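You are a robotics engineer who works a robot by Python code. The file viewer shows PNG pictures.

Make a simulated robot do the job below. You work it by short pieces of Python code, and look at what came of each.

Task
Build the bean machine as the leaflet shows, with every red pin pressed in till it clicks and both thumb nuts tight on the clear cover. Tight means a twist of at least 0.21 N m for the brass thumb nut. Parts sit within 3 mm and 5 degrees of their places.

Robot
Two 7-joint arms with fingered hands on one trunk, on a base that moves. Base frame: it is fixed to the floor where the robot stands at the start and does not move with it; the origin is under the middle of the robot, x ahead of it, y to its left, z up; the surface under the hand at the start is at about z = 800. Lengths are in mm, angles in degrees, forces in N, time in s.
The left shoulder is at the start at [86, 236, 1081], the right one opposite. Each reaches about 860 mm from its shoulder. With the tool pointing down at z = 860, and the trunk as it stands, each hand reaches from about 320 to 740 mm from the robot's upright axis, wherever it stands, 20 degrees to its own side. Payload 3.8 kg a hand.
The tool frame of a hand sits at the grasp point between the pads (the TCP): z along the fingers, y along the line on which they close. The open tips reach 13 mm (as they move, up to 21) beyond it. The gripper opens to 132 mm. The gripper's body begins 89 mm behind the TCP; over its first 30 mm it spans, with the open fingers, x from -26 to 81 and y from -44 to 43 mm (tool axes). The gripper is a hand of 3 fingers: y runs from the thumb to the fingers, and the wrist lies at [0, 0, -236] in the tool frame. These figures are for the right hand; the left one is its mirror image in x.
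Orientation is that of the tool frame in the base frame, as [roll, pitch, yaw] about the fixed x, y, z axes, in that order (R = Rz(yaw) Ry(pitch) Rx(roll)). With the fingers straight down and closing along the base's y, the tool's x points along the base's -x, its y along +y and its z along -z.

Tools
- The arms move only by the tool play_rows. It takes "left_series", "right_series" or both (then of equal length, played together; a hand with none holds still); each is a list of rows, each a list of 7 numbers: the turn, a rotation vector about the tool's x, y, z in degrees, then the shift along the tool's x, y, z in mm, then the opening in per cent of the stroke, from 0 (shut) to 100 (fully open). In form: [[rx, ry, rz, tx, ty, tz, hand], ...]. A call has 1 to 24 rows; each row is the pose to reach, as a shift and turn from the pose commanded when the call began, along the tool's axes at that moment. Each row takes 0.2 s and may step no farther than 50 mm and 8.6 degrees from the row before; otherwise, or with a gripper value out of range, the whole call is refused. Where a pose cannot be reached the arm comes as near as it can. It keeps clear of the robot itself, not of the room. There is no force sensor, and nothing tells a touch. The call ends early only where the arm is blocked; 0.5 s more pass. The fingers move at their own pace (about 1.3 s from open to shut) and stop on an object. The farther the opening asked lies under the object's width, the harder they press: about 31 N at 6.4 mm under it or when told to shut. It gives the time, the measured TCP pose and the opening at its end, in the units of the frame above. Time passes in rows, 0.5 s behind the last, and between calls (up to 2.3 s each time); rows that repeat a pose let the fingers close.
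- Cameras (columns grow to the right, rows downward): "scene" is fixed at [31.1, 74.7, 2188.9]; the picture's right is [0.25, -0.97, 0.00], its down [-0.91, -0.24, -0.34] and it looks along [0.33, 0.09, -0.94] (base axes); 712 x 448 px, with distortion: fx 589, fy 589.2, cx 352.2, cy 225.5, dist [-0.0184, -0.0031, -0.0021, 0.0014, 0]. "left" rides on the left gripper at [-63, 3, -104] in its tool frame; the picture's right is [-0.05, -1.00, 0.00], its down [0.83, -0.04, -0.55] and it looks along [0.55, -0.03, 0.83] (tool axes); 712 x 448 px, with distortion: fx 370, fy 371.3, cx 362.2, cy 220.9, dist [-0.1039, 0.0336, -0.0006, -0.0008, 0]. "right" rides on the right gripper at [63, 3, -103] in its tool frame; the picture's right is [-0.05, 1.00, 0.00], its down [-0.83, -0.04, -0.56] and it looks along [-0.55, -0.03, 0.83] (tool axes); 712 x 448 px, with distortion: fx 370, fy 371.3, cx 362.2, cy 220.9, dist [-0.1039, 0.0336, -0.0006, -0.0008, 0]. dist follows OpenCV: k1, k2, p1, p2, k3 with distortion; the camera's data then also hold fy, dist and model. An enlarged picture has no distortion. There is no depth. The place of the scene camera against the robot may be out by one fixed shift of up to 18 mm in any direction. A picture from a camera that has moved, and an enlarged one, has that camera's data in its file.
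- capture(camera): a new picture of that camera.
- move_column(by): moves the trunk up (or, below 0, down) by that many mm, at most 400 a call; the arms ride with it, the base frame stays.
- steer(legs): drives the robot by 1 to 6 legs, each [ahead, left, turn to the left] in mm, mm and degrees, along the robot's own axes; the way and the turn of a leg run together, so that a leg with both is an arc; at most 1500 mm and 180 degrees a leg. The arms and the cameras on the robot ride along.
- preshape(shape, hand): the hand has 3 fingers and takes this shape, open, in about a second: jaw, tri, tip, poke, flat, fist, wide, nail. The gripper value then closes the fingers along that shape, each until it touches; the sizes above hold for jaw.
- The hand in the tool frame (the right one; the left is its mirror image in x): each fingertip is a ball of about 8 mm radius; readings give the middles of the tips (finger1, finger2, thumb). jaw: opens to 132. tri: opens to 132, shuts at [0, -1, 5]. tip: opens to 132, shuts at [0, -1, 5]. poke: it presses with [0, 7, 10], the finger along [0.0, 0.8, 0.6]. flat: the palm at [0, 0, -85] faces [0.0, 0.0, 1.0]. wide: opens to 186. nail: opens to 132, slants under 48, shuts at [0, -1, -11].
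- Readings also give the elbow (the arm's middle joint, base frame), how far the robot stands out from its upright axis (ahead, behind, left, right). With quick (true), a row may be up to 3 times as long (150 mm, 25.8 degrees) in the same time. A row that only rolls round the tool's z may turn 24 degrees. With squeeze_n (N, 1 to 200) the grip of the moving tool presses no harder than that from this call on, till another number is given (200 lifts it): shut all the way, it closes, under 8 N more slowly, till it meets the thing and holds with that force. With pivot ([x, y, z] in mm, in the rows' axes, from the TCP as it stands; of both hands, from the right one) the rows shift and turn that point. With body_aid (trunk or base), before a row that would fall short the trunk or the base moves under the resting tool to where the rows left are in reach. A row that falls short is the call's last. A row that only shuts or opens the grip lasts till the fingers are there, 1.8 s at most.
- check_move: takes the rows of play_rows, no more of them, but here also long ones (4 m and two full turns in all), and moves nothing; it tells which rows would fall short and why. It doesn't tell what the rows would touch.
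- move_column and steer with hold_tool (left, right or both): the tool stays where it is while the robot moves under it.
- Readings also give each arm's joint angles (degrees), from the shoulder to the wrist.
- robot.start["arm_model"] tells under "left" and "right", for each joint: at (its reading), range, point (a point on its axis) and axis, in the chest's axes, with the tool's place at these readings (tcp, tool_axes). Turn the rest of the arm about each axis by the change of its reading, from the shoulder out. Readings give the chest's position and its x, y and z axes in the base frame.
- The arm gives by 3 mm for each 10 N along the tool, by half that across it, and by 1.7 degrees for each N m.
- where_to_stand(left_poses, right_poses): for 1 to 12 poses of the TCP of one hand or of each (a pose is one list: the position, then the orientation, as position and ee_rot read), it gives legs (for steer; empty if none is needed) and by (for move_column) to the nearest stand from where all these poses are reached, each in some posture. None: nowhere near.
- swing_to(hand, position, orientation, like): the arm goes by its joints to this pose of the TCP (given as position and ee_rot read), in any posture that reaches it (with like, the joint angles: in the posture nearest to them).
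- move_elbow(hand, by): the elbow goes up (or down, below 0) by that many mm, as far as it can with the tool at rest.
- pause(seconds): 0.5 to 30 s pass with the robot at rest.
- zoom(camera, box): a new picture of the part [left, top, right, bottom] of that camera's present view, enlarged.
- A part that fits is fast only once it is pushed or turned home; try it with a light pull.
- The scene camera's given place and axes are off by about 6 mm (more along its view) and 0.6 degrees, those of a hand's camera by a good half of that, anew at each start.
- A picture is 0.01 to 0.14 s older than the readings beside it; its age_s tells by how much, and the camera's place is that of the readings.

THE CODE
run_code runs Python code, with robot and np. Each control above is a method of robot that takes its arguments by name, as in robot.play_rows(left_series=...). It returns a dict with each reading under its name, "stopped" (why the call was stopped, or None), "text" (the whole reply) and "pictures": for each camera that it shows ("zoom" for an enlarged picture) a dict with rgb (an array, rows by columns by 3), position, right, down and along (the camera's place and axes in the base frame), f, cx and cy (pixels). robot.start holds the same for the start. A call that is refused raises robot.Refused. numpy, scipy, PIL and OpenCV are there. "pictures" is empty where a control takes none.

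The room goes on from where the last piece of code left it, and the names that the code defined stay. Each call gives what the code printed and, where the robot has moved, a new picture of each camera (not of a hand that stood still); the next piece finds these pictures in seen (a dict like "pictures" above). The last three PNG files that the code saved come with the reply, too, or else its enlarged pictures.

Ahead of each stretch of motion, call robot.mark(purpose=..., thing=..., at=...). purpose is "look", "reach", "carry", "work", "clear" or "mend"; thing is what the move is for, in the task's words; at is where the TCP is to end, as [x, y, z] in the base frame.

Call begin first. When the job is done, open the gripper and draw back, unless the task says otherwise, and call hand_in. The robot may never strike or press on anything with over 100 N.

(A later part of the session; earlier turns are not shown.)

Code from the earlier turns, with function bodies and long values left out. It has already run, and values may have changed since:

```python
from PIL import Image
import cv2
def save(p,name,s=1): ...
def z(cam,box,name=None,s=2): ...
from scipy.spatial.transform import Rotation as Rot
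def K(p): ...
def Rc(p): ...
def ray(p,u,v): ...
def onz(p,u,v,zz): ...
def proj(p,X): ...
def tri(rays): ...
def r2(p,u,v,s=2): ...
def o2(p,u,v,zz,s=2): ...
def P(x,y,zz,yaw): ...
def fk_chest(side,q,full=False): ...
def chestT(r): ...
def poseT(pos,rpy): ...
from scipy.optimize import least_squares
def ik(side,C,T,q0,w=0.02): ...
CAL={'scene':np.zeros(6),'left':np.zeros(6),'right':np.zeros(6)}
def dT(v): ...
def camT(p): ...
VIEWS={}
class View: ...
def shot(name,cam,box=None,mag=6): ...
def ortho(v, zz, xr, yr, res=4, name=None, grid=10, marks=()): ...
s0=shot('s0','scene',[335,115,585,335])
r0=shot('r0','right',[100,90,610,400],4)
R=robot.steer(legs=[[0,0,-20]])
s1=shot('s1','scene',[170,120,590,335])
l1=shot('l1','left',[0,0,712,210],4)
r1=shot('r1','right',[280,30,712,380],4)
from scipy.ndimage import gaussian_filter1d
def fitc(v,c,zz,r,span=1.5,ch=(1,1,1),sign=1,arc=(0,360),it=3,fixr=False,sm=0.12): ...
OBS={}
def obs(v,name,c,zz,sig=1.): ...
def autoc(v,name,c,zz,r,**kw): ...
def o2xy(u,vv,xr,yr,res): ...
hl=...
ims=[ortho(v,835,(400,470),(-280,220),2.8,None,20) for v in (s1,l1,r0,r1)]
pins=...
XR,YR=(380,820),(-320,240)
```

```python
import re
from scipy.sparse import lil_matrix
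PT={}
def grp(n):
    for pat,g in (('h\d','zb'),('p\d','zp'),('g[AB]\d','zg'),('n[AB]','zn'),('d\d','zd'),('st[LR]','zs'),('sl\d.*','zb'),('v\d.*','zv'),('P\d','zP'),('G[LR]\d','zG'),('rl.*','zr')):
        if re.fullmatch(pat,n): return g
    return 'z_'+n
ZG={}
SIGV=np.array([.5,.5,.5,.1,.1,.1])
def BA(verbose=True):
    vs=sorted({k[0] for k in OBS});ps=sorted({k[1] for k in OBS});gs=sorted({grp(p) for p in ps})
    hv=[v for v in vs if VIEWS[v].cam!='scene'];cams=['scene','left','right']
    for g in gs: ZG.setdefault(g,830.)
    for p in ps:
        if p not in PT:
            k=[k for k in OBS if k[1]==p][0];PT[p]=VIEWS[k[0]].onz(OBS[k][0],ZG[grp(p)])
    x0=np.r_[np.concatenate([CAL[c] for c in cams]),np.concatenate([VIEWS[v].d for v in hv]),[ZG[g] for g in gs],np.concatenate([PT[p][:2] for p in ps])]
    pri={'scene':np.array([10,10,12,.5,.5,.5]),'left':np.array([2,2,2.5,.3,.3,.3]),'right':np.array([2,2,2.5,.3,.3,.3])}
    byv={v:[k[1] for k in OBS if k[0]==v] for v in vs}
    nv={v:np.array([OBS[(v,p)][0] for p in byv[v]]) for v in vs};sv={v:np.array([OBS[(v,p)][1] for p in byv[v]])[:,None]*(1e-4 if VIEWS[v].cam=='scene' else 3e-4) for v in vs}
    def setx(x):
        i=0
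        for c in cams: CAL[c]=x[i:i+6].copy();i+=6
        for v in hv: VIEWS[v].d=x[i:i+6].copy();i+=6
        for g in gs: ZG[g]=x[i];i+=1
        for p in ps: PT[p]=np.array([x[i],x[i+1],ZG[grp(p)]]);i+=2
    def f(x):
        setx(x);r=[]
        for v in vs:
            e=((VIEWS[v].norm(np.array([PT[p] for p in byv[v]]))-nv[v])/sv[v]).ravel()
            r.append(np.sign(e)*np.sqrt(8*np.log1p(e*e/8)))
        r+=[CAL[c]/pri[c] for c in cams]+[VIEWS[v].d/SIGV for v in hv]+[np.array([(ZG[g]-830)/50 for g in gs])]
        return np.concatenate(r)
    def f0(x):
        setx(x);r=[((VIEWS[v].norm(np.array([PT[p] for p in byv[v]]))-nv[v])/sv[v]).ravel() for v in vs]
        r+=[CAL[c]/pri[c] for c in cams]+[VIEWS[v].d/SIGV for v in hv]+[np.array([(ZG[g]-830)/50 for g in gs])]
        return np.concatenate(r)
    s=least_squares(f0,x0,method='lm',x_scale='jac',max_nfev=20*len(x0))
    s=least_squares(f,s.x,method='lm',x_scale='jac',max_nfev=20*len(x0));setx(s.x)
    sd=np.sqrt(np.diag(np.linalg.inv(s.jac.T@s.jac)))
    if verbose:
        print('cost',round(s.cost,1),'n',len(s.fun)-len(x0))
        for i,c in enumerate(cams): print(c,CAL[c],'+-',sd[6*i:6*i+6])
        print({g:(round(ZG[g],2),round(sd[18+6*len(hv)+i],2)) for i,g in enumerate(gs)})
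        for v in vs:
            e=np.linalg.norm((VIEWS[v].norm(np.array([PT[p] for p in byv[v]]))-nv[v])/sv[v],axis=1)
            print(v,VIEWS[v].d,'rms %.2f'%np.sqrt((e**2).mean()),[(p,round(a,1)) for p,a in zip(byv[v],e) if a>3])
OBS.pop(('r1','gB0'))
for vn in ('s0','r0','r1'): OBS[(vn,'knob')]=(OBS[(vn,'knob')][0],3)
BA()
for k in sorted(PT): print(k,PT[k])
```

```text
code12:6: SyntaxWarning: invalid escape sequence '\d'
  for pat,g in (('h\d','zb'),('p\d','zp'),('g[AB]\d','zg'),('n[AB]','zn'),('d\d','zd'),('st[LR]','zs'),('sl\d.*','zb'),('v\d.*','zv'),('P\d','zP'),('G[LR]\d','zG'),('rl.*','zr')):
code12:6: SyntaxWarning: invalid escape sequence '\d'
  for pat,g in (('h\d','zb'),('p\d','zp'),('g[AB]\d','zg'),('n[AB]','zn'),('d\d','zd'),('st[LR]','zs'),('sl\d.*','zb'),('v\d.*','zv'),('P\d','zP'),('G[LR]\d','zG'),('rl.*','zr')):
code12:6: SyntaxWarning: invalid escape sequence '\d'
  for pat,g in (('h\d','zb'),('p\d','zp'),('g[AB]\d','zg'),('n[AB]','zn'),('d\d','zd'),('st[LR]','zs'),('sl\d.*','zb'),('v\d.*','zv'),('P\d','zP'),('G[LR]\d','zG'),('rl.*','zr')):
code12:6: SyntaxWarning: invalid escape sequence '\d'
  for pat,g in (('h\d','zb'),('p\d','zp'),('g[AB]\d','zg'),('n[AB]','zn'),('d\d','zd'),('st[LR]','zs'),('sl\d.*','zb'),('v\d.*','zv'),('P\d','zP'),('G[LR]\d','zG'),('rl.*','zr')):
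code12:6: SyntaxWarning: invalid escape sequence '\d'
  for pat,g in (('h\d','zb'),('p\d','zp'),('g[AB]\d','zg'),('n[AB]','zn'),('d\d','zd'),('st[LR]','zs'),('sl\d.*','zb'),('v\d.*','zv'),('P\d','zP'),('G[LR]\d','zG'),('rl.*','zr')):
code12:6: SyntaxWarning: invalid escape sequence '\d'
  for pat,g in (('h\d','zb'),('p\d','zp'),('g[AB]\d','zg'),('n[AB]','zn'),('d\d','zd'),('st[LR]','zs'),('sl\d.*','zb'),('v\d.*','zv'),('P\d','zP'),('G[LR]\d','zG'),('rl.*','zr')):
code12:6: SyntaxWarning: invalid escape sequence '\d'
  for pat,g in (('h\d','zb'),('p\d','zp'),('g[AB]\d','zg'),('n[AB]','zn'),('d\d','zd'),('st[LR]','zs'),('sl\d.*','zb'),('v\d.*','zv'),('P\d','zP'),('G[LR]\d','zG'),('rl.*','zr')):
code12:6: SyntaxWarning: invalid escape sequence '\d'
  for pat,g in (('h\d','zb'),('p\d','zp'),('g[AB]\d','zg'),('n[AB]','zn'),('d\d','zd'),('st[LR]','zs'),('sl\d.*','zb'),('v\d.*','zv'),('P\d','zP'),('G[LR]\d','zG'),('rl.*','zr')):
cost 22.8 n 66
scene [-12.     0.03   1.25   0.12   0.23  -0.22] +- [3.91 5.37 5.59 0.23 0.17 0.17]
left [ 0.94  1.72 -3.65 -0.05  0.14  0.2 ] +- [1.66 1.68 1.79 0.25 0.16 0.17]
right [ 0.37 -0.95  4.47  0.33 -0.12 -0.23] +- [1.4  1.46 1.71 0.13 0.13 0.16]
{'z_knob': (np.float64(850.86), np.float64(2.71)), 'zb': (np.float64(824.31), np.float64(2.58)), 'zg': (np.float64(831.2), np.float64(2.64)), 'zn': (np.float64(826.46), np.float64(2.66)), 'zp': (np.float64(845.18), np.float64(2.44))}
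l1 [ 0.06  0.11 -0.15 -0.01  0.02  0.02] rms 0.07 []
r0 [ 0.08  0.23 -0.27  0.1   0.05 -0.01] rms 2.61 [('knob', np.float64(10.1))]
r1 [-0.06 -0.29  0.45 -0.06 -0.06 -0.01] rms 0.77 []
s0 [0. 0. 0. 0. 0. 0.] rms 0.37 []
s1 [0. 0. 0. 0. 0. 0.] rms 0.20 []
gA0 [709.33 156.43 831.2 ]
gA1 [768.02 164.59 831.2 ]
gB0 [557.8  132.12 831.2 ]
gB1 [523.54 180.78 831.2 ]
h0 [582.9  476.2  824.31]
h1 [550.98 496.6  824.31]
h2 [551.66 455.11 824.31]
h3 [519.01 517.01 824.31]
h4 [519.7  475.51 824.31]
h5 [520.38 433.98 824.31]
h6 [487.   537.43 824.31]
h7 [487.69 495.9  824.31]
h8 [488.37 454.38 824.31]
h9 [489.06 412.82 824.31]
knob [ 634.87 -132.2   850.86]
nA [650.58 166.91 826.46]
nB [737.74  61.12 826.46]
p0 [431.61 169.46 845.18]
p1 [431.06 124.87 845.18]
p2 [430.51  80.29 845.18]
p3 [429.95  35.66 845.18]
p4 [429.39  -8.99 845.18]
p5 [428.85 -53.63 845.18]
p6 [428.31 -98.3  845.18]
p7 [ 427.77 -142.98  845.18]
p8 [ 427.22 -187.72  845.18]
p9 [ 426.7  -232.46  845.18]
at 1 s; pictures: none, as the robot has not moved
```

```python
import warnings;warnings.simplefilter('ignore')
_GP=[(re.compile(a),b) for a,b in ((r'h\d','zb'),(r'p\d','zp'),(r'g[AB]\d','zg'),(r'n[AB]','zn'),(r'd\d','zd'),(r'st[LR]','zs'),(r'sl\d.*','zb'),(r'v\d.*','zv'),(r'P\d','zP'),(r'G[LR]\d','zG'),(r'rl.*','zr'))]
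_GC={}
def grp(n):
    if n not in _GC: _GC[n]=next((g for p,g in _GP if p.fullmatch(n)),'z_'+n)
    return _GC[n]
def nz(u,v,f=1647.9,cx=573.1,cy=604.1): return np.array([((u+.5)/2-.5-cx)/f,((v+.5)/2-.5-cy)/f])
BL=s0.onz(nz(247,651),802);BR=s0.onz(nz(1091,858),802);print(BL,BR)
e=(BR-BL)/np.linalg.norm(BR-BL)
for B,uv in ((BL,(219,35)),(BR,(1181,255))):
    o,r=s0.ray(nz(*uv));t=((B-o)@e)/(r@e);print(o+t*r)
print(s0.onz(nz(1197,521),801))
def Tof(pos,yaw,tilt=None):
    T=poseT(pos,[180,0,yaw])
    if tilt is not None: T[:3,:3]=Rot.from_rotvec(np.radians(tilt)).as_matrix()@T[:3,:3]
    return T
def rdT(r,side='left'): return poseT(r[side+'_position'],r[side+'_ee_rot'])
CMD={'left':rdT(R),'right':rdT(R,'right')};OP={'left':100.,'right':100.}
def rows_of(side,Ts,ops):
    T0=CMD[side];out=[]
    for T,o in zip(Ts,ops):
        D=np.linalg.inv(T0)@T;out.append([*np.degrees(Rot.from_matrix(D[:3,:3]).as_rotvec()).tolist(),*D[:3,3].tolist(),float(o)])
    return out
def path(side,vias,Tend,op=None,step=44,astep=7.8,rnd=40,n=None,ease=(2,3),rotspan=(0,1),opspan=(0,1),last=8):
    """rounded polyline from CMD via points to Tend; turning and opening run along the way"""
    T0=CMD[side];pts=[T0[:3,3]]+[np.array(v,float) for v in vias]+[Tend[:3,3]];d=[pts[0]]
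    for i in range(1,len(pts)-1):
        a,b,c=pts[i-1],pts[i],pts[i+1];la=np.linalg.norm(b-a);lc=np.linalg.norm(c-b)
        ra=min(rnd,la*(.5 if i>1 else .7));rc=min(rnd,lc*(.5 if i<len(pts)-2 else .7));p=b+(a-b)*ra/la;q=b+(c-b)*rc/lc
        d+=[(1-t)**2*p+2*t*(1-t)*b+t*t*q for t in np.linspace(0,1,15)]
    d=np.array(d+[pts[-1]]);s=np.r_[0,np.cumsum(np.linalg.norm(np.diff(d,axis=0),axis=1))];Ln=max(s[-1],1e-6)
    rv=Rot.from_matrix(T0[:3,:3].T@Tend[:3,:3]).as_rotvec();ang=np.degrees(np.linalg.norm(rv))
    for N in range(n or 1,80):
        k=np.arange(N);w=np.minimum(1,np.minimum((k+1)/(ease[0]+1),(N-k)/(ease[1]+1)));u=np.cumsum(w)/w.sum()
        ur=np.clip((u-rotspan[0])/(rotspan[1]-rotspan[0]),0,1)
        if np.diff(np.r_[0,u]).max()*Ln<=step and np.diff(np.r_[0,ur]).max()*ang<=astep: break
    Ts=[]
    for a,b in zip(u,ur):
        T=np.eye(4);T[:3,3]=[np.interp(a*Ln,s,d[:,j]) for j in range(3)];T[:3,:3]=T0[:3,:3]@Rot.from_rotvec(rv*b).as_matrix();Ts.append(T)
    o1=OP[side] if op is None else op
    return Ts,list(OP[side]+(o1-OP[side])*np.clip((u-opspan[0])/(opspan[1]-opspan[0]),0,1))
LOG=[]
def play(L=None,Rr=None,quiet=False,**kw):
    global R
    N=max(len(a[0]) for a in (L,Rr) if a);nc=int(np.ceil(N/24));cuts=np.linspace(0,N,nc+1).round().astype(int)
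    for i,j in zip(cuts[:-1],cuts[1:]):
        a={};end={}
        for side,pp in (('left',L),('right',Rr)):
            if pp:
                Ts=(list(pp[0])+[pp[0][-1]]*N)[i:j];ops=(list(pp[1])+[pp[1][-1]]*N)[i:j];a[side+'_series']=rows_of(side,Ts,ops);end[side]=(Ts[-1],ops[-1])
        R=robot.play_rows(**a,**kw)
        for side,(T,o) in end.items(): CMD[side]=T.copy();OP[side]=o
        LOG.append((R['t'],CMD['left'].copy(),rdT(R),R['left_grip_width'],R['left_fingertips'],R['left_joint angles'],R['left_shape']))
        if R['stopped']: print('STOPPED',R['stopped'],R['text']);raise RuntimeError('stopped')
    if not quiet: status()
    return R
def status():
    T=rdT(R);C=CMD['left']
    print('t',R['t'],'cmd',C[:3,3],'rd-cmd',T[:3,3]-C[:3,3],np.degrees(Rot.from_matrix(T[:3,:3]@C[:3,:3].T).as_rotvec()),'w',R['left_grip_width'],'tips',R['left_fingertips'],'q',np.round(R['left_joint angles']).astype(int).tolist())
def check(L=None,Rr=None):
    a={}
    for side,pp in (('left',L),('right',Rr)):
        if pp:
            idx=np.unique(np.linspace(0,len(pp[0])-1,min(24,len(pp[0]))).round().astype(int))
            a[side+'_series']=rows_of(side,[pp[0][i] for i in idx],[pp[1][i] for i in idx])
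    print(robot.check_move(**a)['text'])
gA=(PT['gA0']+PT['gA1'])/2;yawA=np.degrees(np.arctan2(*(PT['gA0']-PT['gA1'])[[1,0]]))%360;print(gA,yawA)
Lp=path('left',[[gA[0]-20,gA[1],950]],Tof([gA[0],gA[1],885],yawA),op=28,rnd=80,opspan=(0,.8))
Rp=path('right',[],Tof([220,-420,1030],160),n=len(Lp[0]))
print(len(Lp[0]),len(Rp[0]));check(Lp,Rp)
```

```text
[683.57 694.54 802.  ] [681.31 277.61 802.  ]
[ 834.69  693.72 1059.27]
[ 829.82  276.8  1062.94]
[869.78 275.12 801.  ]
[738.67 160.51 831.2 ] 187.9079904715854
11 11
every row is in reach
left fingertips at the last pose, as now bent (base frame): [[741.0, 236.0, 879.0], [717.0, 233.0, 879.0], [749.0, 87.0, 880.0]]
right fingertips at the last pose, as now bent (base frame): [[234.0, -347.0, 1025.0], [257.0, -355.0, 1025.0], [194.0, -491.0, 1026.0]]
at 1 s; pictures: scene
```

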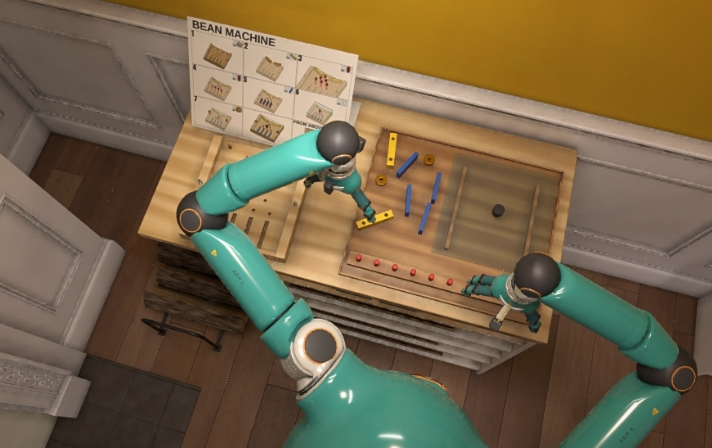

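```python
robot.mark(purpose='reach',thing='first yellow guide',at=[738.7,160.5,885])
play(Lp,Rp);print(R['text'])
```

```text
t 4.0 cmd [738.67 160.51 885.  ] rd-cmd [-1.17  0.79 -0.6 ] [ 0.04 -0.3  -0.11] w 34.2 tips [[-11.6, 24.7, 4.3], [12.2, 25.1, 4.7], [-0.3, -25.7, 3.7]] q [100, 65, -59, 54, -95, 97, -51]
t: 4.0
left_position: [737.5, 161.3, 884.4]
left_ee_rot: [180.0, 0.3, -172.2]
left_grip_width: 34.2
left_shape: jaw
left_fingertips: [[-11.6, 24.7, 4.3], [12.2, 25.1, 4.7], [-0.3, -25.7, 3.7]]
left_joint angles: [99.8, 64.8, -58.8, 54.1, -94.8, 96.6, -50.9]
left_elbow: [469.7, 291.1, 1085.3]
right_position: [220.1, -420.3, 1028.8]
right_ee_rot: [179.8, 0.0, 160.2]
right_grip_width: 131.9
right_shape: jaw
right_fingertips: [[12.5, 73.8, 5.4], [-11.1, 74.3, 4.7], [0.2, -74.8, 3.8]]
right_joint angles: [106.3, 106.9, -49.6, 127.1, 120.8, -102.6, -37.2]
right_elbow: [-35.0, -555.4, 1186.4]
left joints allow a turn about the tool's z of: [120.0, -220.0]
right joints allow a turn about the tool's z of: [210.0, -130.0]
trunk travel left (down, up): [-378.0, 103.0]
robot x, y, heading: [-1.4, -2.0, -19.4]
stands out: [720.0, 280.0, 497.0, 608.0]
chest position: [36.0, -13.1, 1081.8]
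chest axes: [[0.8456, -0.3024, -0.4399], [0.3368, 0.9416, 0.0], [0.4142, -0.1482, 0.8981]]
at 4 s; pictures: scene, right, left
```

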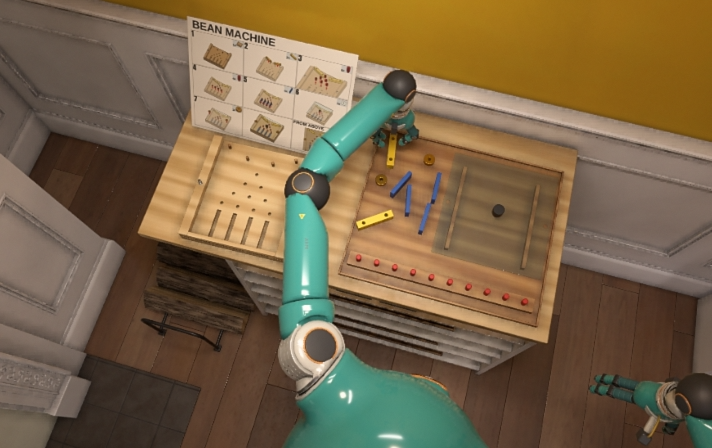

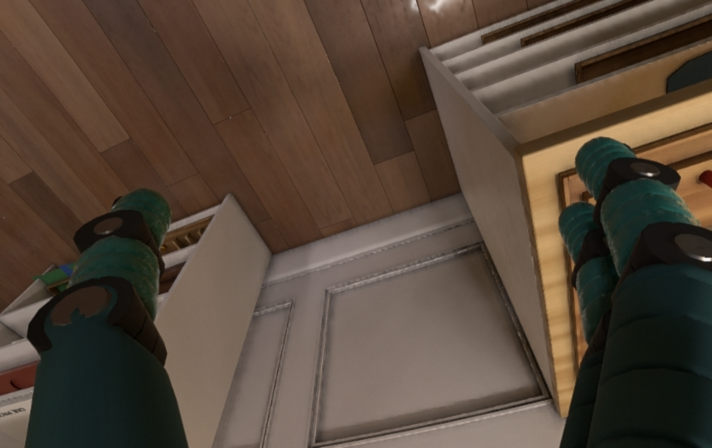

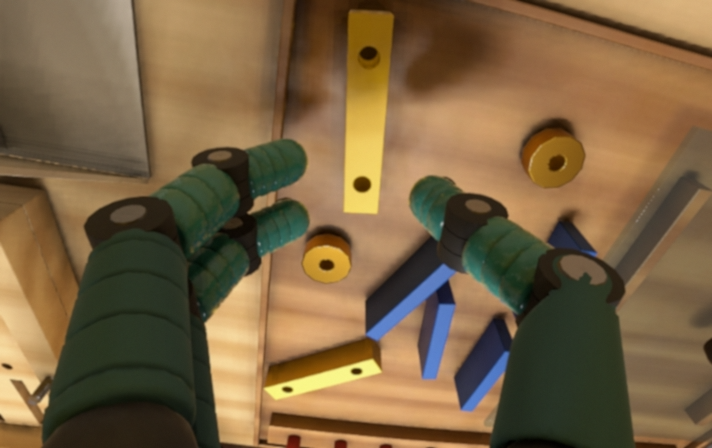

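```python
s2=shot('s2','scene',[172,120,330,275]); s2.cover([350,245,545,315])
l2=shot('l2','left',[255,0,600,448],4)
ortho(s2,ZG['zb'],(370,690),(320,640),3.6,'a.png',20)
ortho(l2,ZG['zg'],(500,820),(0,240),3.6,'b.png',20);
```

```text
at 4 s; pictures: a.png, b.png
```

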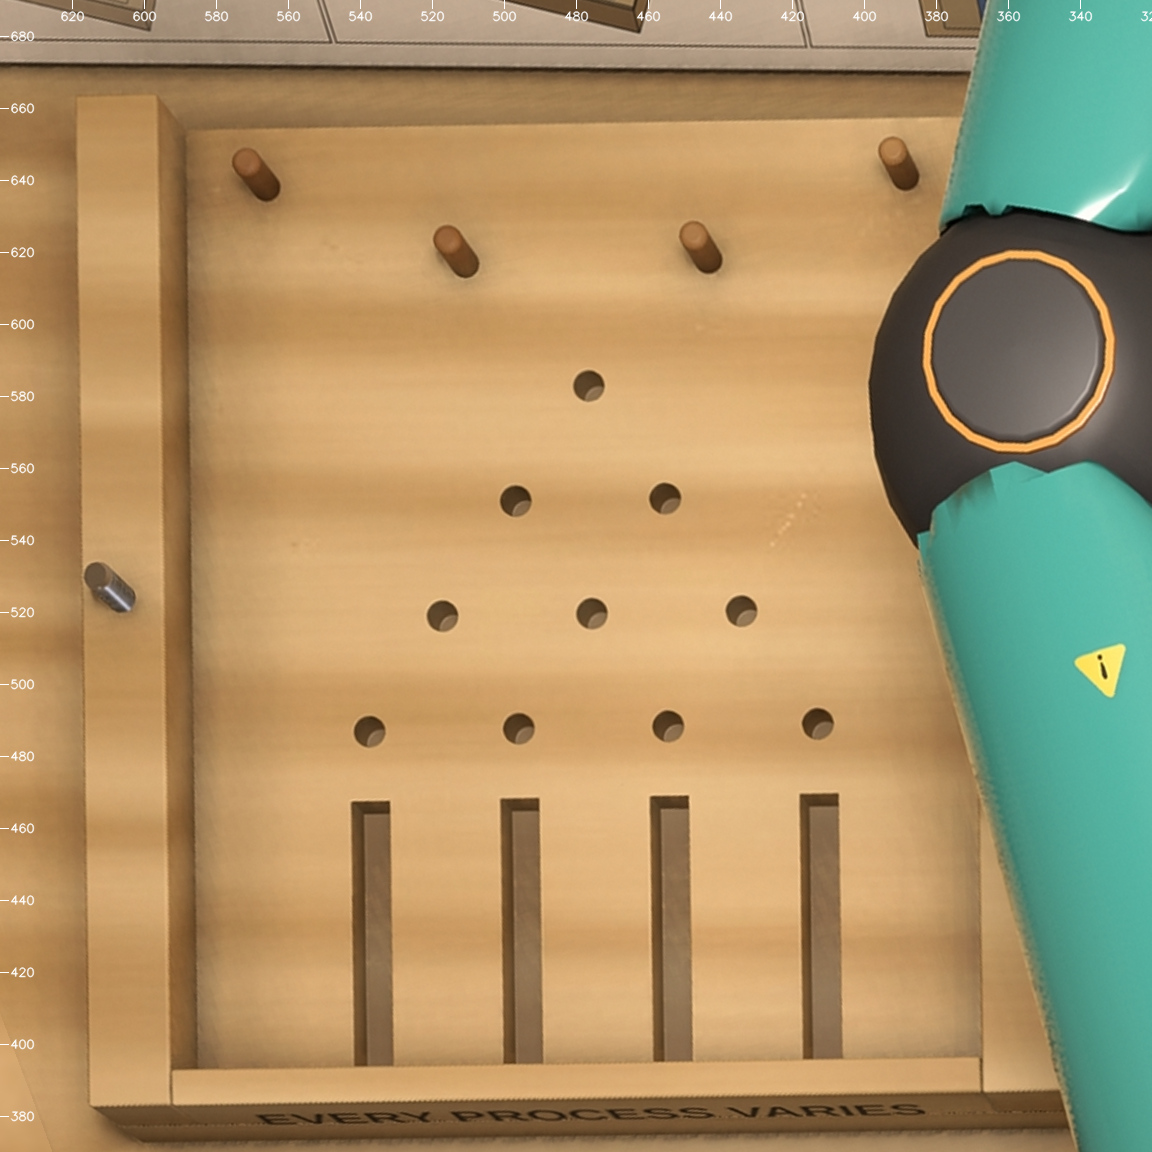

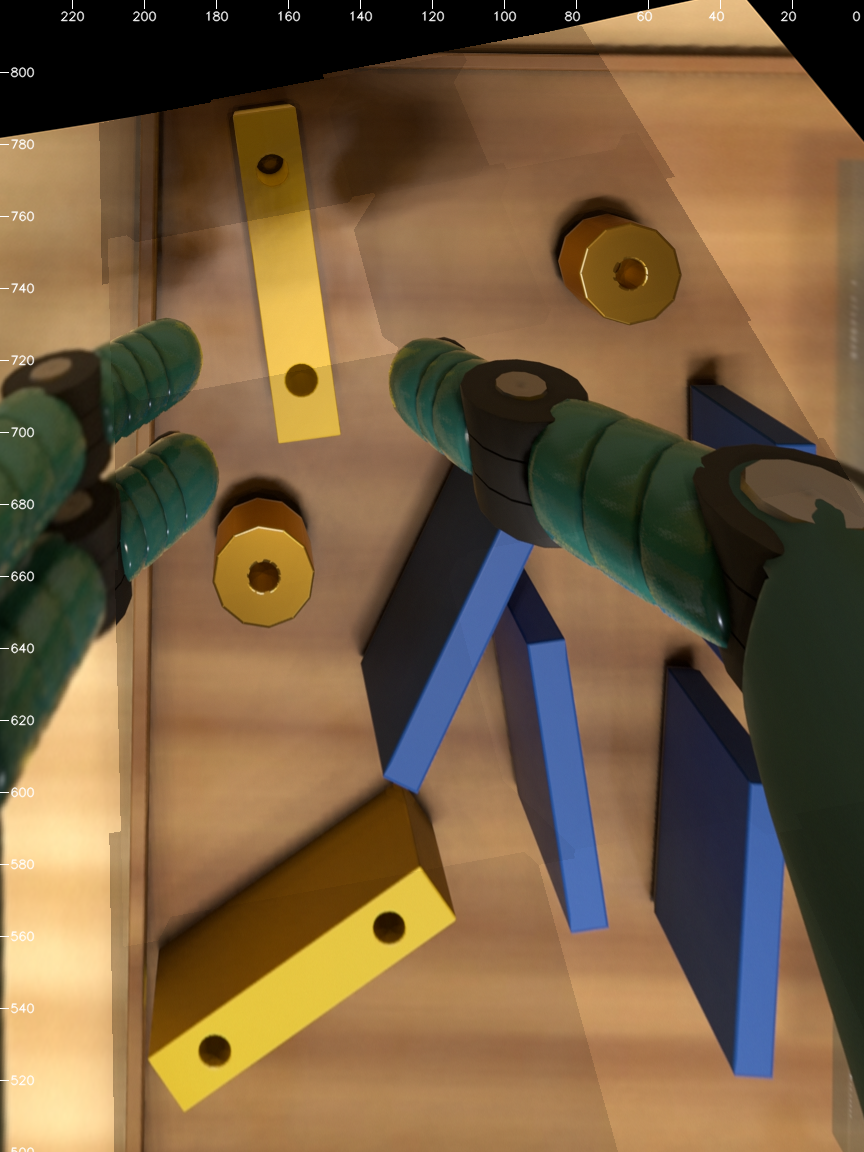

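```python
s2.cover([355,120,460,240])
a=ortho(s1,831,(500,820),(0,240),2.8,None,20);b=ortho(s2,831,(500,820),(0,240),2.8,None,20)
Image.fromarray(np.hstack([a,b])).save('a.png')
```

```text
at 4 s; pictures: a.png
```

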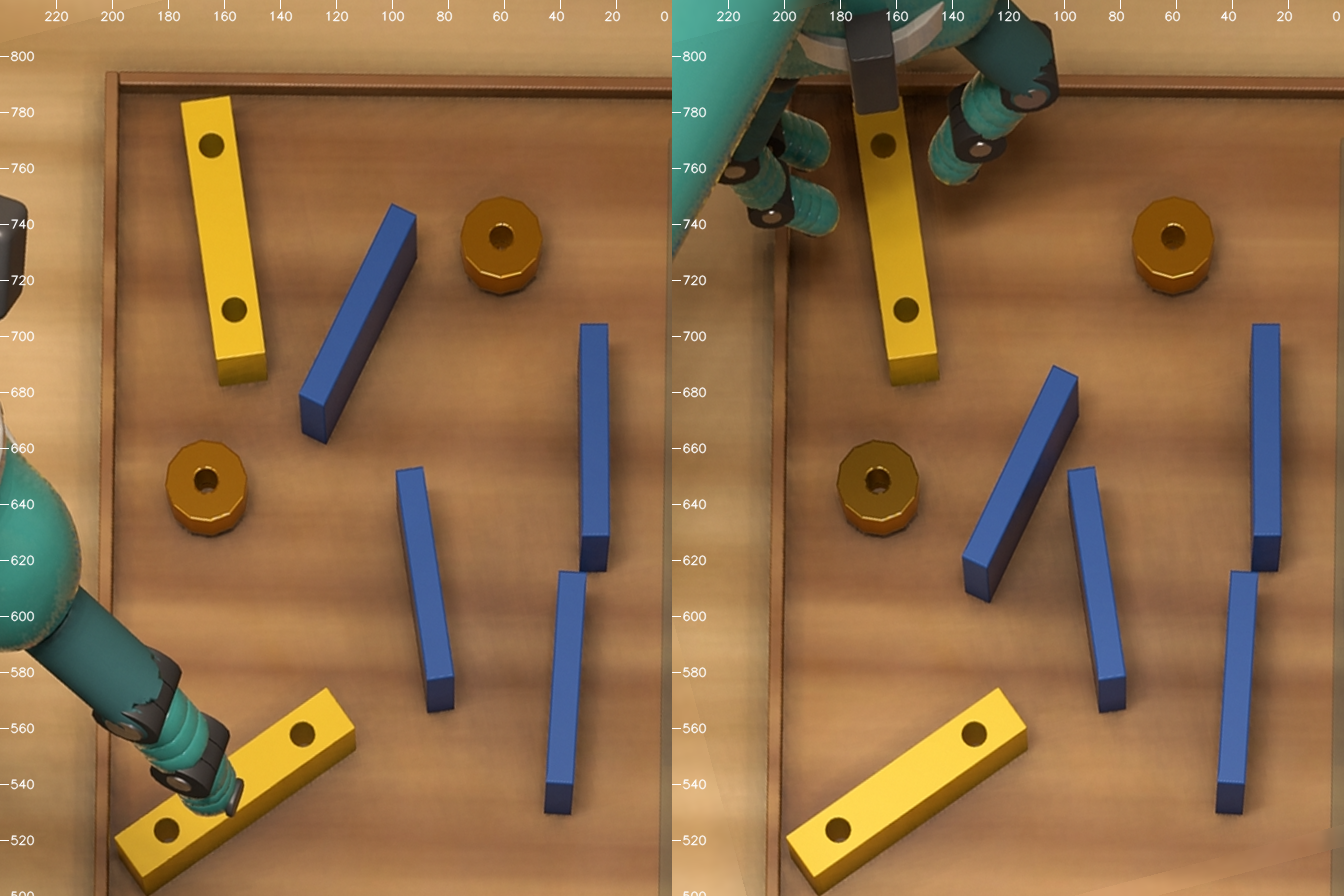

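```python
def track(v,name,r,quiet=True,sig=1.,X=None,tol=.12,**kw):
    X=PT[name] if X is None else np.array(X,float);cc,rr,e=fitc(v,X,X[2],r,**kw)
    ok=e<tol and abs(rr-r)<.35
    if ok: obs(v,name,cc,X[2],sig)
    if not quiet or not ok: print(v.name,name,cc,round(rr,2),round(e,3),'' if ok else 'REJ')
    return cc,rr,e
for j in range(10): track(s2,'h%d'%j,4.35,quiet=False)
for j in range(10): track(s2,'p%d'%j,4.75,span=.9,ch=(0,1,1),sign=-1)
XR,YR=(500,820),(0,240)
for k,uv in {'gA0':(301,380),'gB0':(389,927),'gB1':(214,1051)}.items(): track(l2,k,4.5,quiet=False,X=[*o2xy(*uv,XR,YR,3.6),ZG['zg']])
for k,uv in {'nA':(263,577),'nB':(630,273)}.items(): track(l2,k,14.0,quiet=False,X=[*o2xy(*uv,XR,YR,3.6),ZG['zg']],sign=0,tol=.3,sig=3)
OBS.pop(('r0','knob'))
BA()
for k in sorted(PT): print(k,PT[k])
ortho(l2,ZG['zg'],(680,800),(130,190),9,'b.png',10,marks=[[*PT[k][:2],4.55] for k in ('gA0','gA1')]);
```

```text
s2 h0 [582.88 476.54] 4.31 0.024 
s2 h1 [550.91 496.85] 4.34 0.019 
s2 h2 [551.6  455.34] 4.36 0.014 
s2 h3 [518.96 517.2 ] 4.34 0.013 
s2 h4 [519.65 475.67] 4.33 0.015 
s2 h5 [520.33 434.14] 4.35 0.026 
s2 h6 [486.86 537.43] 4.36 0.018 
s2 h7 [487.67 495.99] 4.35 0.024 
s2 h8 [488.34 454.48] 4.38 0.028 
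s2 h9 [489.02 412.92] 4.37 0.024 
l2 gA0 [714.49 156.41] 4.56 0.023 
l2 gB0 [562.44 132.03] 4.45 0.023 
l2 gB1 [528.18 180.47] 4.45 0.029 
l2 nA [659.8  167.08] 13.75 0.101 
l2 nB [743.99  64.89] 13.79 0.072 
cost 12.8 n 114
scene [-10.18   4.01  -4.11   0.36   0.11  -0.16] +- [2.84 3.32 3.12 0.13 0.11 0.12]
left [-0.43  2.36 -3.85  0.3   0.01  0.17] +- [1.28 1.34 1.56 0.1  0.11 0.12]
right [ 0.81 -0.74  5.66  0.33 -0.1  -0.16] +- [1.33 1.39 1.58 0.11 0.11 0.12]
{'z_knob': (np.float64(846.15), np.float64(2.09)), 'zb': (np.float64(822.16), np.float64(1.88)), 'zg': (np.float64(828.75), np.float64(1.78)), 'zn': (np.float64(824.0), np.float64(1.78)), 'zp': (np.float64(843.03), np.float64(1.77))}
l1 [-0.03  0.07 -0.26  0.01 -0.02  0.03] rms 0.14 []
l2 [ 0.    0.08  0.11  0.02  0.02 -0.01] rms 0.27 []
r0 [ 0.14  0.13 -0.34  0.04  0.05 -0.  ] rms 0.22 []
r1 [-0.09 -0.18  0.56 -0.01 -0.07 -0.02] rms 0.29 []
s0 [0. 0. 0. 0. 0. 0.] rms 0.40 []
s1 [0. 0. 0. 0. 0. 0.] rms 0.33 []
s2 [0. 0. 0. 0. 0. 0.] rms 0.39 []
gA0 [713.42 158.   828.75]
gA1 [772.57 166.21 828.75]
gB0 [560.61 133.6  828.75]
gB1 [526.19 182.49 828.75]
h0 [586.38 480.31 822.16]
h1 [554.19 500.77 822.16]
h2 [554.82 458.92 822.16]
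h3 [521.99 521.23 822.16]
h4 [522.62 479.38 822.16]
h5 [523.27 437.49 822.16]
h6 [489.75 541.64 822.16]
h7 [490.42 499.82 822.16]
h8 [491.06 457.97 822.16]
h9 [491.69 416.11 822.16]
knob [ 639.04 -132.14  846.15]
nA [654.17 168.62 824.  ]
nB [741.78  62.04 824.  ]
p0 [433.47 171.12 843.03]
p1 [432.87 126.27 843.03]
p2 [432.26  81.42 843.03]
p3 [431.64  36.56 843.03]
p4 [431.02  -8.32 843.03]
p5 [430.42 -53.18 843.03]
p6 [429.81 -98.01 843.03]
p7 [ 429.21 -142.87  843.03]
p8 [ 428.6  -187.77  843.03]
p9 [ 428.01 -232.67  843.03]
at 4 s; pictures: b.png
```

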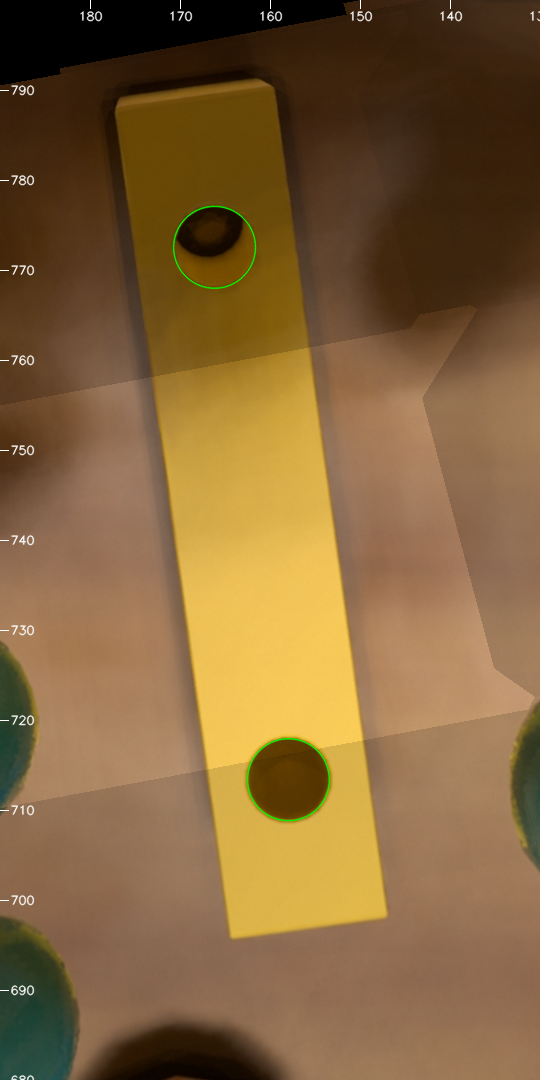

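```python
def rebase(idx=None):
    L=[LOG[i] for i in (idx if idx is not None else FREE)]
    c0=np.mean([l[1][:3,3] for l in L],0)
    def mk(v):
        E=dT(v);E[:3,3]+=c0-E[:3,:3]@c0;return E
    def f(v):
        E=mk(v);r=[]
        for l in L:
            A=E@l[1];r+=[(A[:3,3]-l[2][:3,3])/.5,np.degrees(Rot.from_matrix(A[:3,:3]@l[2][:3,:3].T).as_rotvec())/.12]
        return np.concatenate(r)
    v=least_squares(f,np.zeros(6)).x;E=mk(v)
    for l in LOG: l[1][:]=E@l[1]
    CMD['left']=E@CMD['left'];print('rebase',v)
LOG.insert(0,(1.3,poseT([471.6,220.6,1084.7],[-180,-.1,160.4]),poseT([471.6,220.6,1084.7],[-180,-.1,160.4]),131.7,None,None,'jaw'))
FREE=[0,1];rebase()
def hold(op,n=1): return [CMD['left'].copy()]*n,[op]*n
def cat(*ps): return sum([list(p[0]) for p in ps],[]),sum([list(p[1]) for p in ps],[])
gA=(PT['gA0']+PT['gA1'])/2
Tg=Tof([gA[0],gA[1],824.5],yawA)
robot.mark(purpose='reach',thing='first yellow guide',at=Tg[:3,3].tolist())
p1=path('left',[[gA[0],gA[1],855]],Tg,step=25,ease=(1,2))
play(cat(p1,([Tg],[0])))
l3=shot('l3','left',[280,0,450,300],4)
```

```text
rebase [-0.59  0.4  -0.3   0.07 -0.04 -0.03]
t 6.6 cmd [743.   162.11 824.5 ] rd-cmd [-0.2  -0.61  0.2 ] [-0.06 -0.31 -0.11] w 14.1 tips [[-12.3, 12.9, 4.6], [12.2, 12.6, 4.8], [-0.3, -15.5, 3.2]] q [95, 62, -60, 52, -96, 90, -52]
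at 7 s; pictures: scene, left, 136_zoom.png, 137_zoom.png, 138_zoom.png
```

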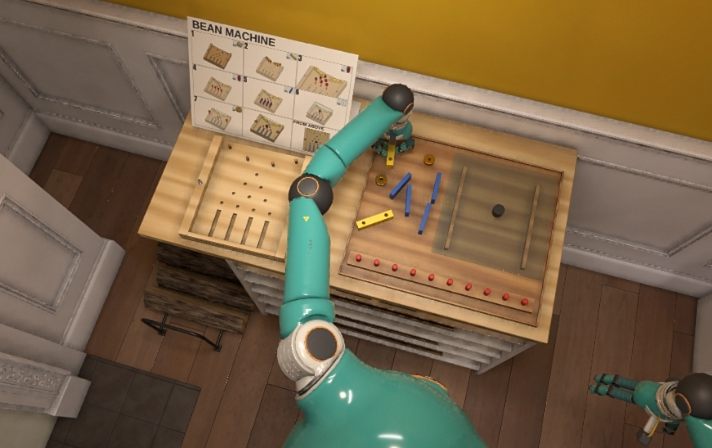

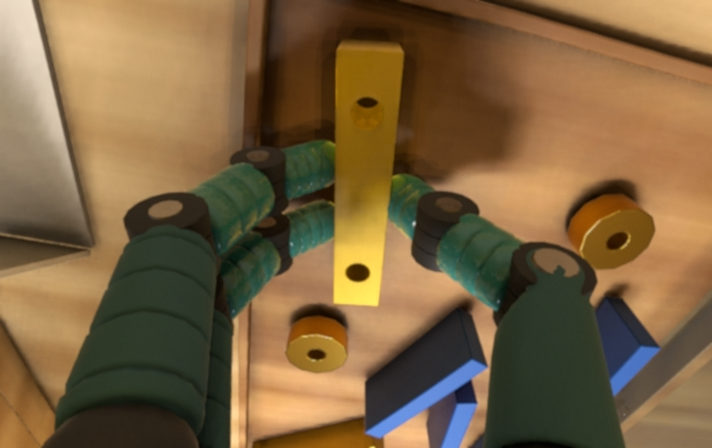

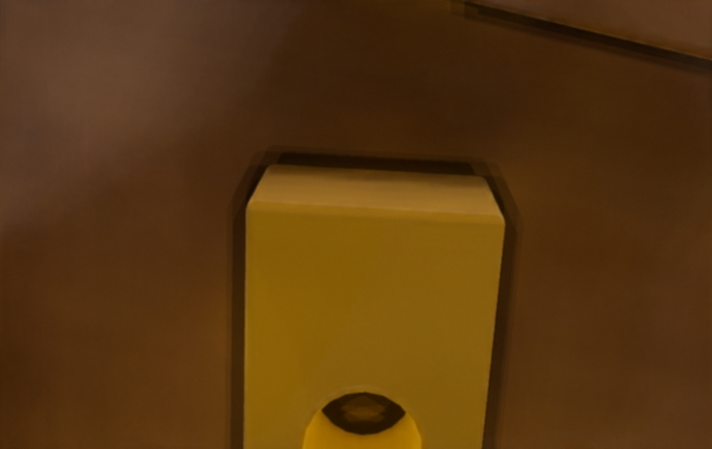

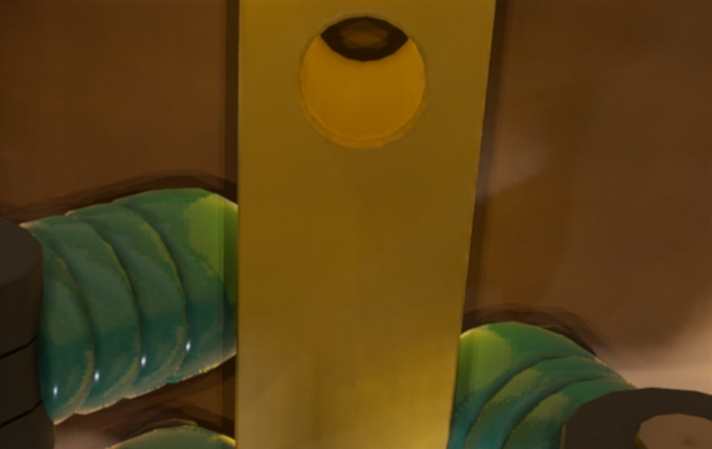

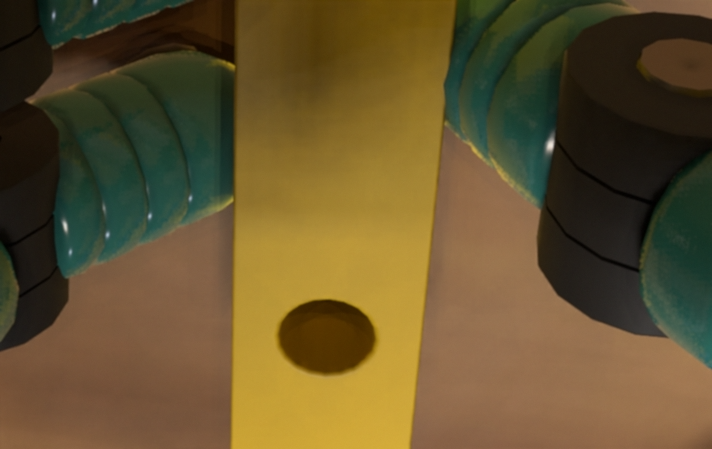

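```python
def profiles(v,n0,nn,off):
    """n0,nn: (N,2); off: (N,M) offsets along nn. One tile per profile."""
    Pn=n0[:,None]+nn[:,None]*off[...,None];out=np.zeros(off.shape+(3,),np.float32);best=np.zeros(len(n0));who=np.full(len(n0),-1)
    for i,p in enumerate(v.tiles):
        u=Pn[:,[0,-1],0]*p['f']+p['cx'];w_=Pn[:,[0,-1],1]*p['f']+p['cy'];h,w=p['rgb'].shape[:2]
        m=np.minimum(np.minimum(u,w-1-u),np.minimum(w_,h-1-w_)).min(1);sc_=np.where(m>2,p['f']+np.minimum(m,100),0);k=sc_>best;best[k]=sc_[k];who[k]=i
    for i in set(who.tolist())-{-1}:
        p=v.tiles[i];k=who==i
        out[k]=cv2.remap(p['rgb'].astype(np.float32),(Pn[k,:,0]*p['f']+p['cx']).astype(np.float32),(Pn[k,:,1]*p['f']+p['cy']).astype(np.float32),cv2.INTER_CUBIC)
    return out,who>=0
def seg(a,b,ds=1.5,m=.6):
    a=np.array(a,float);b=np.array(b,float);L=np.linalg.norm(b-a);t=(b-a)/L;n=ds if isinstance(ds,int) else max(2,int(L/ds))
    return np.c_[a+np.linspace(m,L-m,n)[:,None]*t,np.tile(t,(n,1))]
def circ(c,r,n=24,a0=0,a1=360):
    an=np.radians(np.linspace(a0,a1,n,endpoint=(a1-a0)<360));return np.c_[c[0]+r*np.cos(an),c[1]+r*np.sin(an),np.full(n,c[2],float),-np.sin(an),np.cos(an),np.zeros(n)]
def xf(T,E): return np.c_[E[:,:3]@T[:3,:3].T+T[:3,3],E[:,3:]@T[:3,:3].T]
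def ap(T,X): return np.asarray(X,float)@T[:3,:3].T+T[:3,3]
def find_edges(v,E,rng,sm=None):
    n0=v.norm(E[:,:3]);t=v.norm(E[:,:3]+.1*E[:,3:])-n0;t/=np.linalg.norm(t,axis=1)[:,None];nn=np.c_[-t[:,1],t[:,0]]
    T=v.T();dep=(E[:,:3]-T[:3,3])@T[:3,2];f=max(p['f'] for p in v.tiles);stp=.4/f
    M=int(rng/np.median(dep)/stp)+8;o=np.arange(-M,M+1)*stp
    pr=0;ok=True
    for s_ in (-1.5,0,1.5):
        a,k=profiles(v,n0+t*s_/f,nn,np.tile(o,(len(n0),1)));pr=pr+a/3;ok=ok&k
    g=np.linalg.norm(gaussian_filter1d(np.sqrt(np.maximum(pr,0)+10)*20,(sm or 1.2)/.4,axis=1,order=1,mode='nearest'),axis=2)/.4
    gw=g*np.exp(-.5*(o/(o[-1]*.8))**2);gw[:,:3]=0;gw[:,-3:]=0;j=gw.argmax(1).clip(2,2*M-2);i=np.arange(len(j))
    for _ in range(3): j=(j+(g[i,j+1]>g[i,j]).astype(int)-(g[i,j-1]>g[i,j]).astype(int)).clip(1,2*M-1)
    a,b,c=g[i,j-1],g[i,j],g[i,j+1];dj=np.clip(.5*(a-c)/(a-2*b+c-1e-9),-1,1)
    ok=ok&(j>4)&(j<2*M-4)
    return n0+nn*(o[j]+dj*stp)[:,None],nn,np.where(ok,np.clip((b-.8)/2.5,0,1),0),dep
def efit(model,x0,sig,views,rngs=(2,1,.5,.3),sm=None,sg=.06,verbose=True):
    """model(x,v)-> edges in base frame. x0 prior mean, sig prior sd"""
    x0=np.array(x0,float);sig=np.array(sig,float);x=x0.copy()
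    for rng in rngs:
        Ms=[find_edges(v,model(x,v),rng,sm) for v in views];sc_=max(sg,rng/6)
        def res(x): return np.concatenate([((v.norm(model(x,v)[:,:3])-m[0])*m[1]).sum(1)*m[3] for v,m in zip(views,Ms)])
        w0=np.concatenate([m[2] for m in Ms])
        for it in range(6):
            e=res(x);w=w0/(1+(e/sc_)**2) if it else w0/(1+(e/rng*2)**2)
            J=np.array([(res(x+d*1e-3)-e)/1e-3 for d in np.eye(len(x))]).T
            H=(J.T*w)@J/(2*sc_)**2+np.diag(1/sig**2);x=x-np.linalg.solve(H,(J.T*w)@e/(2*sc_)**2+(x-x0)/sig**2)
    e=res(x);sd=np.sqrt(np.diag(np.linalg.inv(H)));k=w0>.3
    if verbose: print('efit',x,'+-',sd,'med %.3f inl %d/%d'%(np.median(np.abs(e[k])),(np.abs(e[k])<.15).sum(),len(e)))
    return x,sd
def overlay(v,Es,name=None,X=None,size=1000,pad=.03):
    E=np.vstack(Es);n=v.norm(E[:,:3] if X is None else np.array(X,float));lo=n.min(0)-pad;hi=n.max(0)+pad;f=size/(hi-lo).max()
    U,V=np.meshgrid(lo[0]+np.arange(int((hi-lo)[0]*f))/f,lo[1]+np.arange(int((hi-lo)[1]*f))/f)
    im=np.clip(v.sample_n(np.stack([U,V],-1)),0,255).astype(np.uint8).copy();cols=[(0,255,0),(255,0,255),(0,255,255),(255,255,255)]
    for c,E in zip(cols*5,Es):
        for q in (v.norm(E[:,:3])-lo)*f: cv2.circle(im,(int(q[0]*16),int(q[1]*16)),18,c,-1,cv2.LINE_AA,4)
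    if name: Image.fromarray(im).save(name)
    return im
def guideE(L,W,H,hs=30,hr=4.55,bottom=True):
    # origin top centre, x along, z up; the camera is on the -x side
    c=[(-L/2,-W/2),(L/2,-W/2),(L/2,W/2),(-L/2,W/2)]
    E=[seg([*c[i],0],[*c[(i+1)%4],0],(50,14)[i%2]) for i in range(4)]+[circ([hs,0,0],hr),circ([-hs,0,0],hr)]
    if bottom: E+=[seg([-L/2,-W/2,-H],[-L/2,W/2,-H],12),seg([-L/2,-W/2,0],[-L/2,-W/2,-H],8),seg([-L/2,W/2,0],[-L/2,W/2,-H],8)]
    return np.vstack(E)
def flat(pos,yaw): return poseT(pos,[0,0,yaw])
T0=flat([gA[0],gA[1],828.5],yawA)
mod=lambda x,v:xf(T0@dT(x[:6]),guideE(x[6],x[7],x[8],30,x[9]))
x,_=efit(mod,[0,0,0,0,0,0,94,18,22,4.55],[3,3,3,.3,.3,3,1,1,2,.2],[l3],rngs=(2.5,1.5,.7,.4,.3))
overlay(l3,[mod(x,l3)],'a.png');print(T0@dT(x[:6]))
```

```text
efit [-0.24 -1.04 -0.79  0.13  0.03 -0.2  94.   17.79 20.07  4.57] +- [0.12 0.02 0.23 0.23 0.19 0.03 0.17 0.05 0.68 0.03] med 0.050 inl 166/204
[[ -0.99   0.13  -0.   743.09]
 [ -0.13  -0.99   0.   163.17]
 [ -0.     0.     1.   827.71]
 [  0.     0.     0.     1.  ]]
at 7 s; pictures: a.png
```

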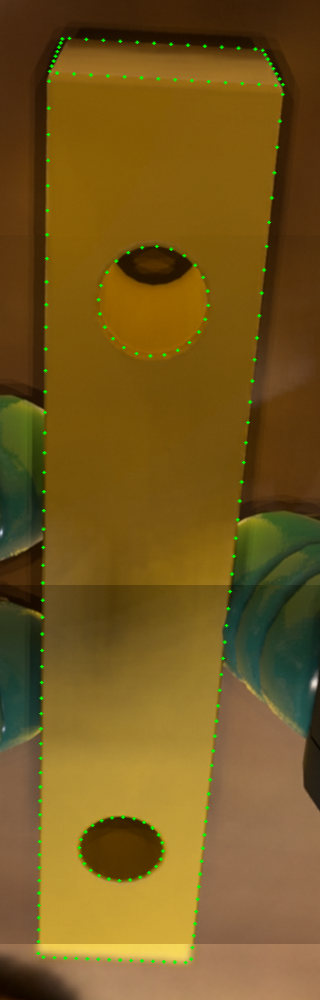

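```python
l3.cover([280,290,400,390],4);l3.cover([560,180,670,280],4)
TgA=T0@dT(x[:6])
for k in ('nA','nB'): track(l3,k,14.1,quiet=False,sign=0,tol=.3,sig=3)
DISTS=[('gA0','gA1',60),('gB0','gB1',60),('h6','h9',126),('h3','h5',84),('p0','p9',405)]
import inspect
def BA(verbose=True,only=None):
    vs=sorted({k[0] for k in OBS});ps=sorted({k[1] for k in OBS});gs=sorted({grp(p) for p in ps})
    hv=[v for v in vs if VIEWS[v].cam!='scene'];cams=['scene','left','right']
    for g in gs: ZG.setdefault(g,830.)
    for p in ps:
        if p not in PT:
            k=[k for k in OBS if k[1]==p][0];PT[p]=VIEWS[k[0]].onz(OBS[k][0],ZG[grp(p)])
    x0=np.r_[np.concatenate([CAL[c] for c in cams]),np.concatenate([VIEWS[v].d for v in hv]),[ZG[g] for g in gs],np.concatenate([PT[p][:2] for p in ps])]
    pri={'scene':np.array([10,10,12,.5,.5,.5]),'left':np.array([2.5,2.5,3,.3,.3,.3]),'right':np.array([2.5,2.5,3,.3,.3,.3])}
    byv={v:[k[1] for k in OBS if k[0]==v] for v in vs}
    nv={v:np.array([OBS[(v,p)][0] for p in byv[v]]) for v in vs};sv={v:np.array([OBS[(v,p)][1] for p in byv[v]])[:,None]*(1e-4 if VIEWS[v].cam=='scene' else 3e-4) for v in vs}
    def setx(x):
        i=0
        for c in cams: CAL[c]=x[i:i+6].copy();i+=6
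        for v in hv: VIEWS[v].d=x[i:i+6].copy();i+=6
        for g in gs: ZG[g]=x[i];i+=1
        for p in ps: PT[p]=np.array([x[i],x[i+1],ZG[grp(p)]]);i+=2
    def f(x,rob):
        setx(x);r=[]
        for v in vs:
            e=((VIEWS[v].norm(np.array([PT[p] for p in byv[v]]))-nv[v])/sv[v]).ravel()
            r.append(np.sign(e)*np.sqrt(8*np.log1p(e*e/8)) if rob else e)
        r+=[CAL[c]/pri[c] for c in cams]+[VIEWS[v].d/SIGV for v in hv]+[np.array([(ZG[g]-830)/50 for g in gs])]
        r+=[np.array([(np.linalg.norm(PT[a]-PT[b])-d)/.06 for a,b,d in DISTS])]
        return np.concatenate(r)
    s=least_squares(f,x0,method='lm',x_scale='jac',max_nfev=10*len(x0),args=(False,))
    s=least_squares(f,s.x,method='lm',x_scale='jac',max_nfev=10*len(x0),args=(True,));setx(s.x)
    sd=np.sqrt(np.diag(np.linalg.inv(s.jac.T@s.jac)))
    if verbose:
        print('cost',round(s.cost,1),'n',len(s.fun)-len(x0))
        for i,c in enumerate(cams): print(c,CAL[c],'+-',sd[6*i:6*i+6])
        print({g:(float(round(ZG[g],2)),float(round(sd[18+6*len(hv)+i],2))) for i,g in enumerate(gs)})
        for v in vs:
            e=np.linalg.norm((VIEWS[v].norm(np.array([PT[p] for p in byv[v]]))-nv[v])/sv[v],axis=1)
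            print(v,VIEWS[v].d,'rms %.2f'%np.sqrt((e**2).mean()),[(p,float(round(a,1))) for p,a in zip(byv[v],e) if a>3])
BA()
HB=np.array([[64,0,0],[32,21,0],[32,-21,0],[0,42,0],[0,0,0],[0,-42,0],[-32,63,0],[-32,21,0],[-32,-21,0],[-32,-63,0]],float)
def boardT():
    Hm=np.array([PT['h%d'%j] for j in range(10)])
    s=least_squares(lambda a:(ap(flat([a[0],a[1],ZG['zb']],a[2]),HB)-Hm)[:,:2].ravel(),[520,480,0]);print('board',s.x,ZG['zb'],'res',np.abs(s.fun).max())
    return flat([s.x[0],s.x[1],ZG['zb']],s.x[2])
TB=boardT();print(ap(np.linalg.inv(TB),[PT['h%d'%j] for j in range(10)]))
def orthoB(v,T,zz,xr,yr,res=4,name=None,grid=10):
    class W: 
        def sample(s,X): return v.sample(ap(T,X))
    return ortho(W(),zz,xr,yr,res,name,grid)
orthoB(s2,TB,0,(70,150),(-125,150),5,'a.png');orthoB(s2,TB,22,(-150,150),(-140,150),4,'b.png');orthoB(l1,TB,0,(-150,20),(-150,20),6,'c.png');
```

```text
l3 nA [656.41 168.73] 14.18 0.09 
l3 nB [742.97  63.32] 14.03 0.107 
cost 13.2 n 123
scene [-9.41  4.35 -7.52  0.36  0.08 -0.17] +- [2.21 2.68 1.94 0.1  0.08 0.11]
left [-0.36  1.92 -4.34  0.28  0.01  0.15] +- [1.35 1.49 1.8  0.1  0.1  0.11]
right [-0.09 -0.96  5.64  0.31 -0.09 -0.18] +- [1.26 1.58 1.84 0.1  0.11 0.12]
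{'z_knob': (845.37, 2.31), 'zb': (821.2, 2.04), 'zg': (827.86, 2.02), 'zn': (823.1, 2.02), 'zp': (842.12, 1.98)}
l1 [-0.13  0.2  -0.14 -0.01 -0.02  0.03] rms 0.15 []
l2 [ 0.09 -0.37  0.28  0.08  0.01 -0.02] rms 0.34 []
l3 [ 0.03  0.24 -0.27 -0.03  0.01  0.  ] rms 0.15 []
r0 [ 0.23  0.05 -0.46  0.05  0.06 -0.  ] rms 0.21 []
r1 [-0.24 -0.09  0.61 -0.02 -0.07 -0.02] rms 0.30 []
s0 [0. 0. 0. 0. 0. 0.] rms 0.39 []
s1 [0. 0. 0. 0. 0. 0.] rms 0.33 []
s2 [0. 0. 0. 0. 0. 0.] rms 0.39 []
board [522.76 480.25   0.88] 821.2045005076079 res 0.036964479946732354
[[ 63.96  -0.03   0.  ]
 [ 31.99  20.99   0.  ]
 [ 31.98 -21.     0.  ]
 [  0.01  42.     0.  ]
 [  0.     0.02   0.  ]
 [  0.02 -42.01   0.  ]
 [-32.02  63.     0.  ]
 [-31.98  21.02   0.  ]
 [-31.98 -20.98   0.  ]
 [-31.98 -63.     0.  ]]
at 7 s; pictures: a.png, b.png, c.png
```

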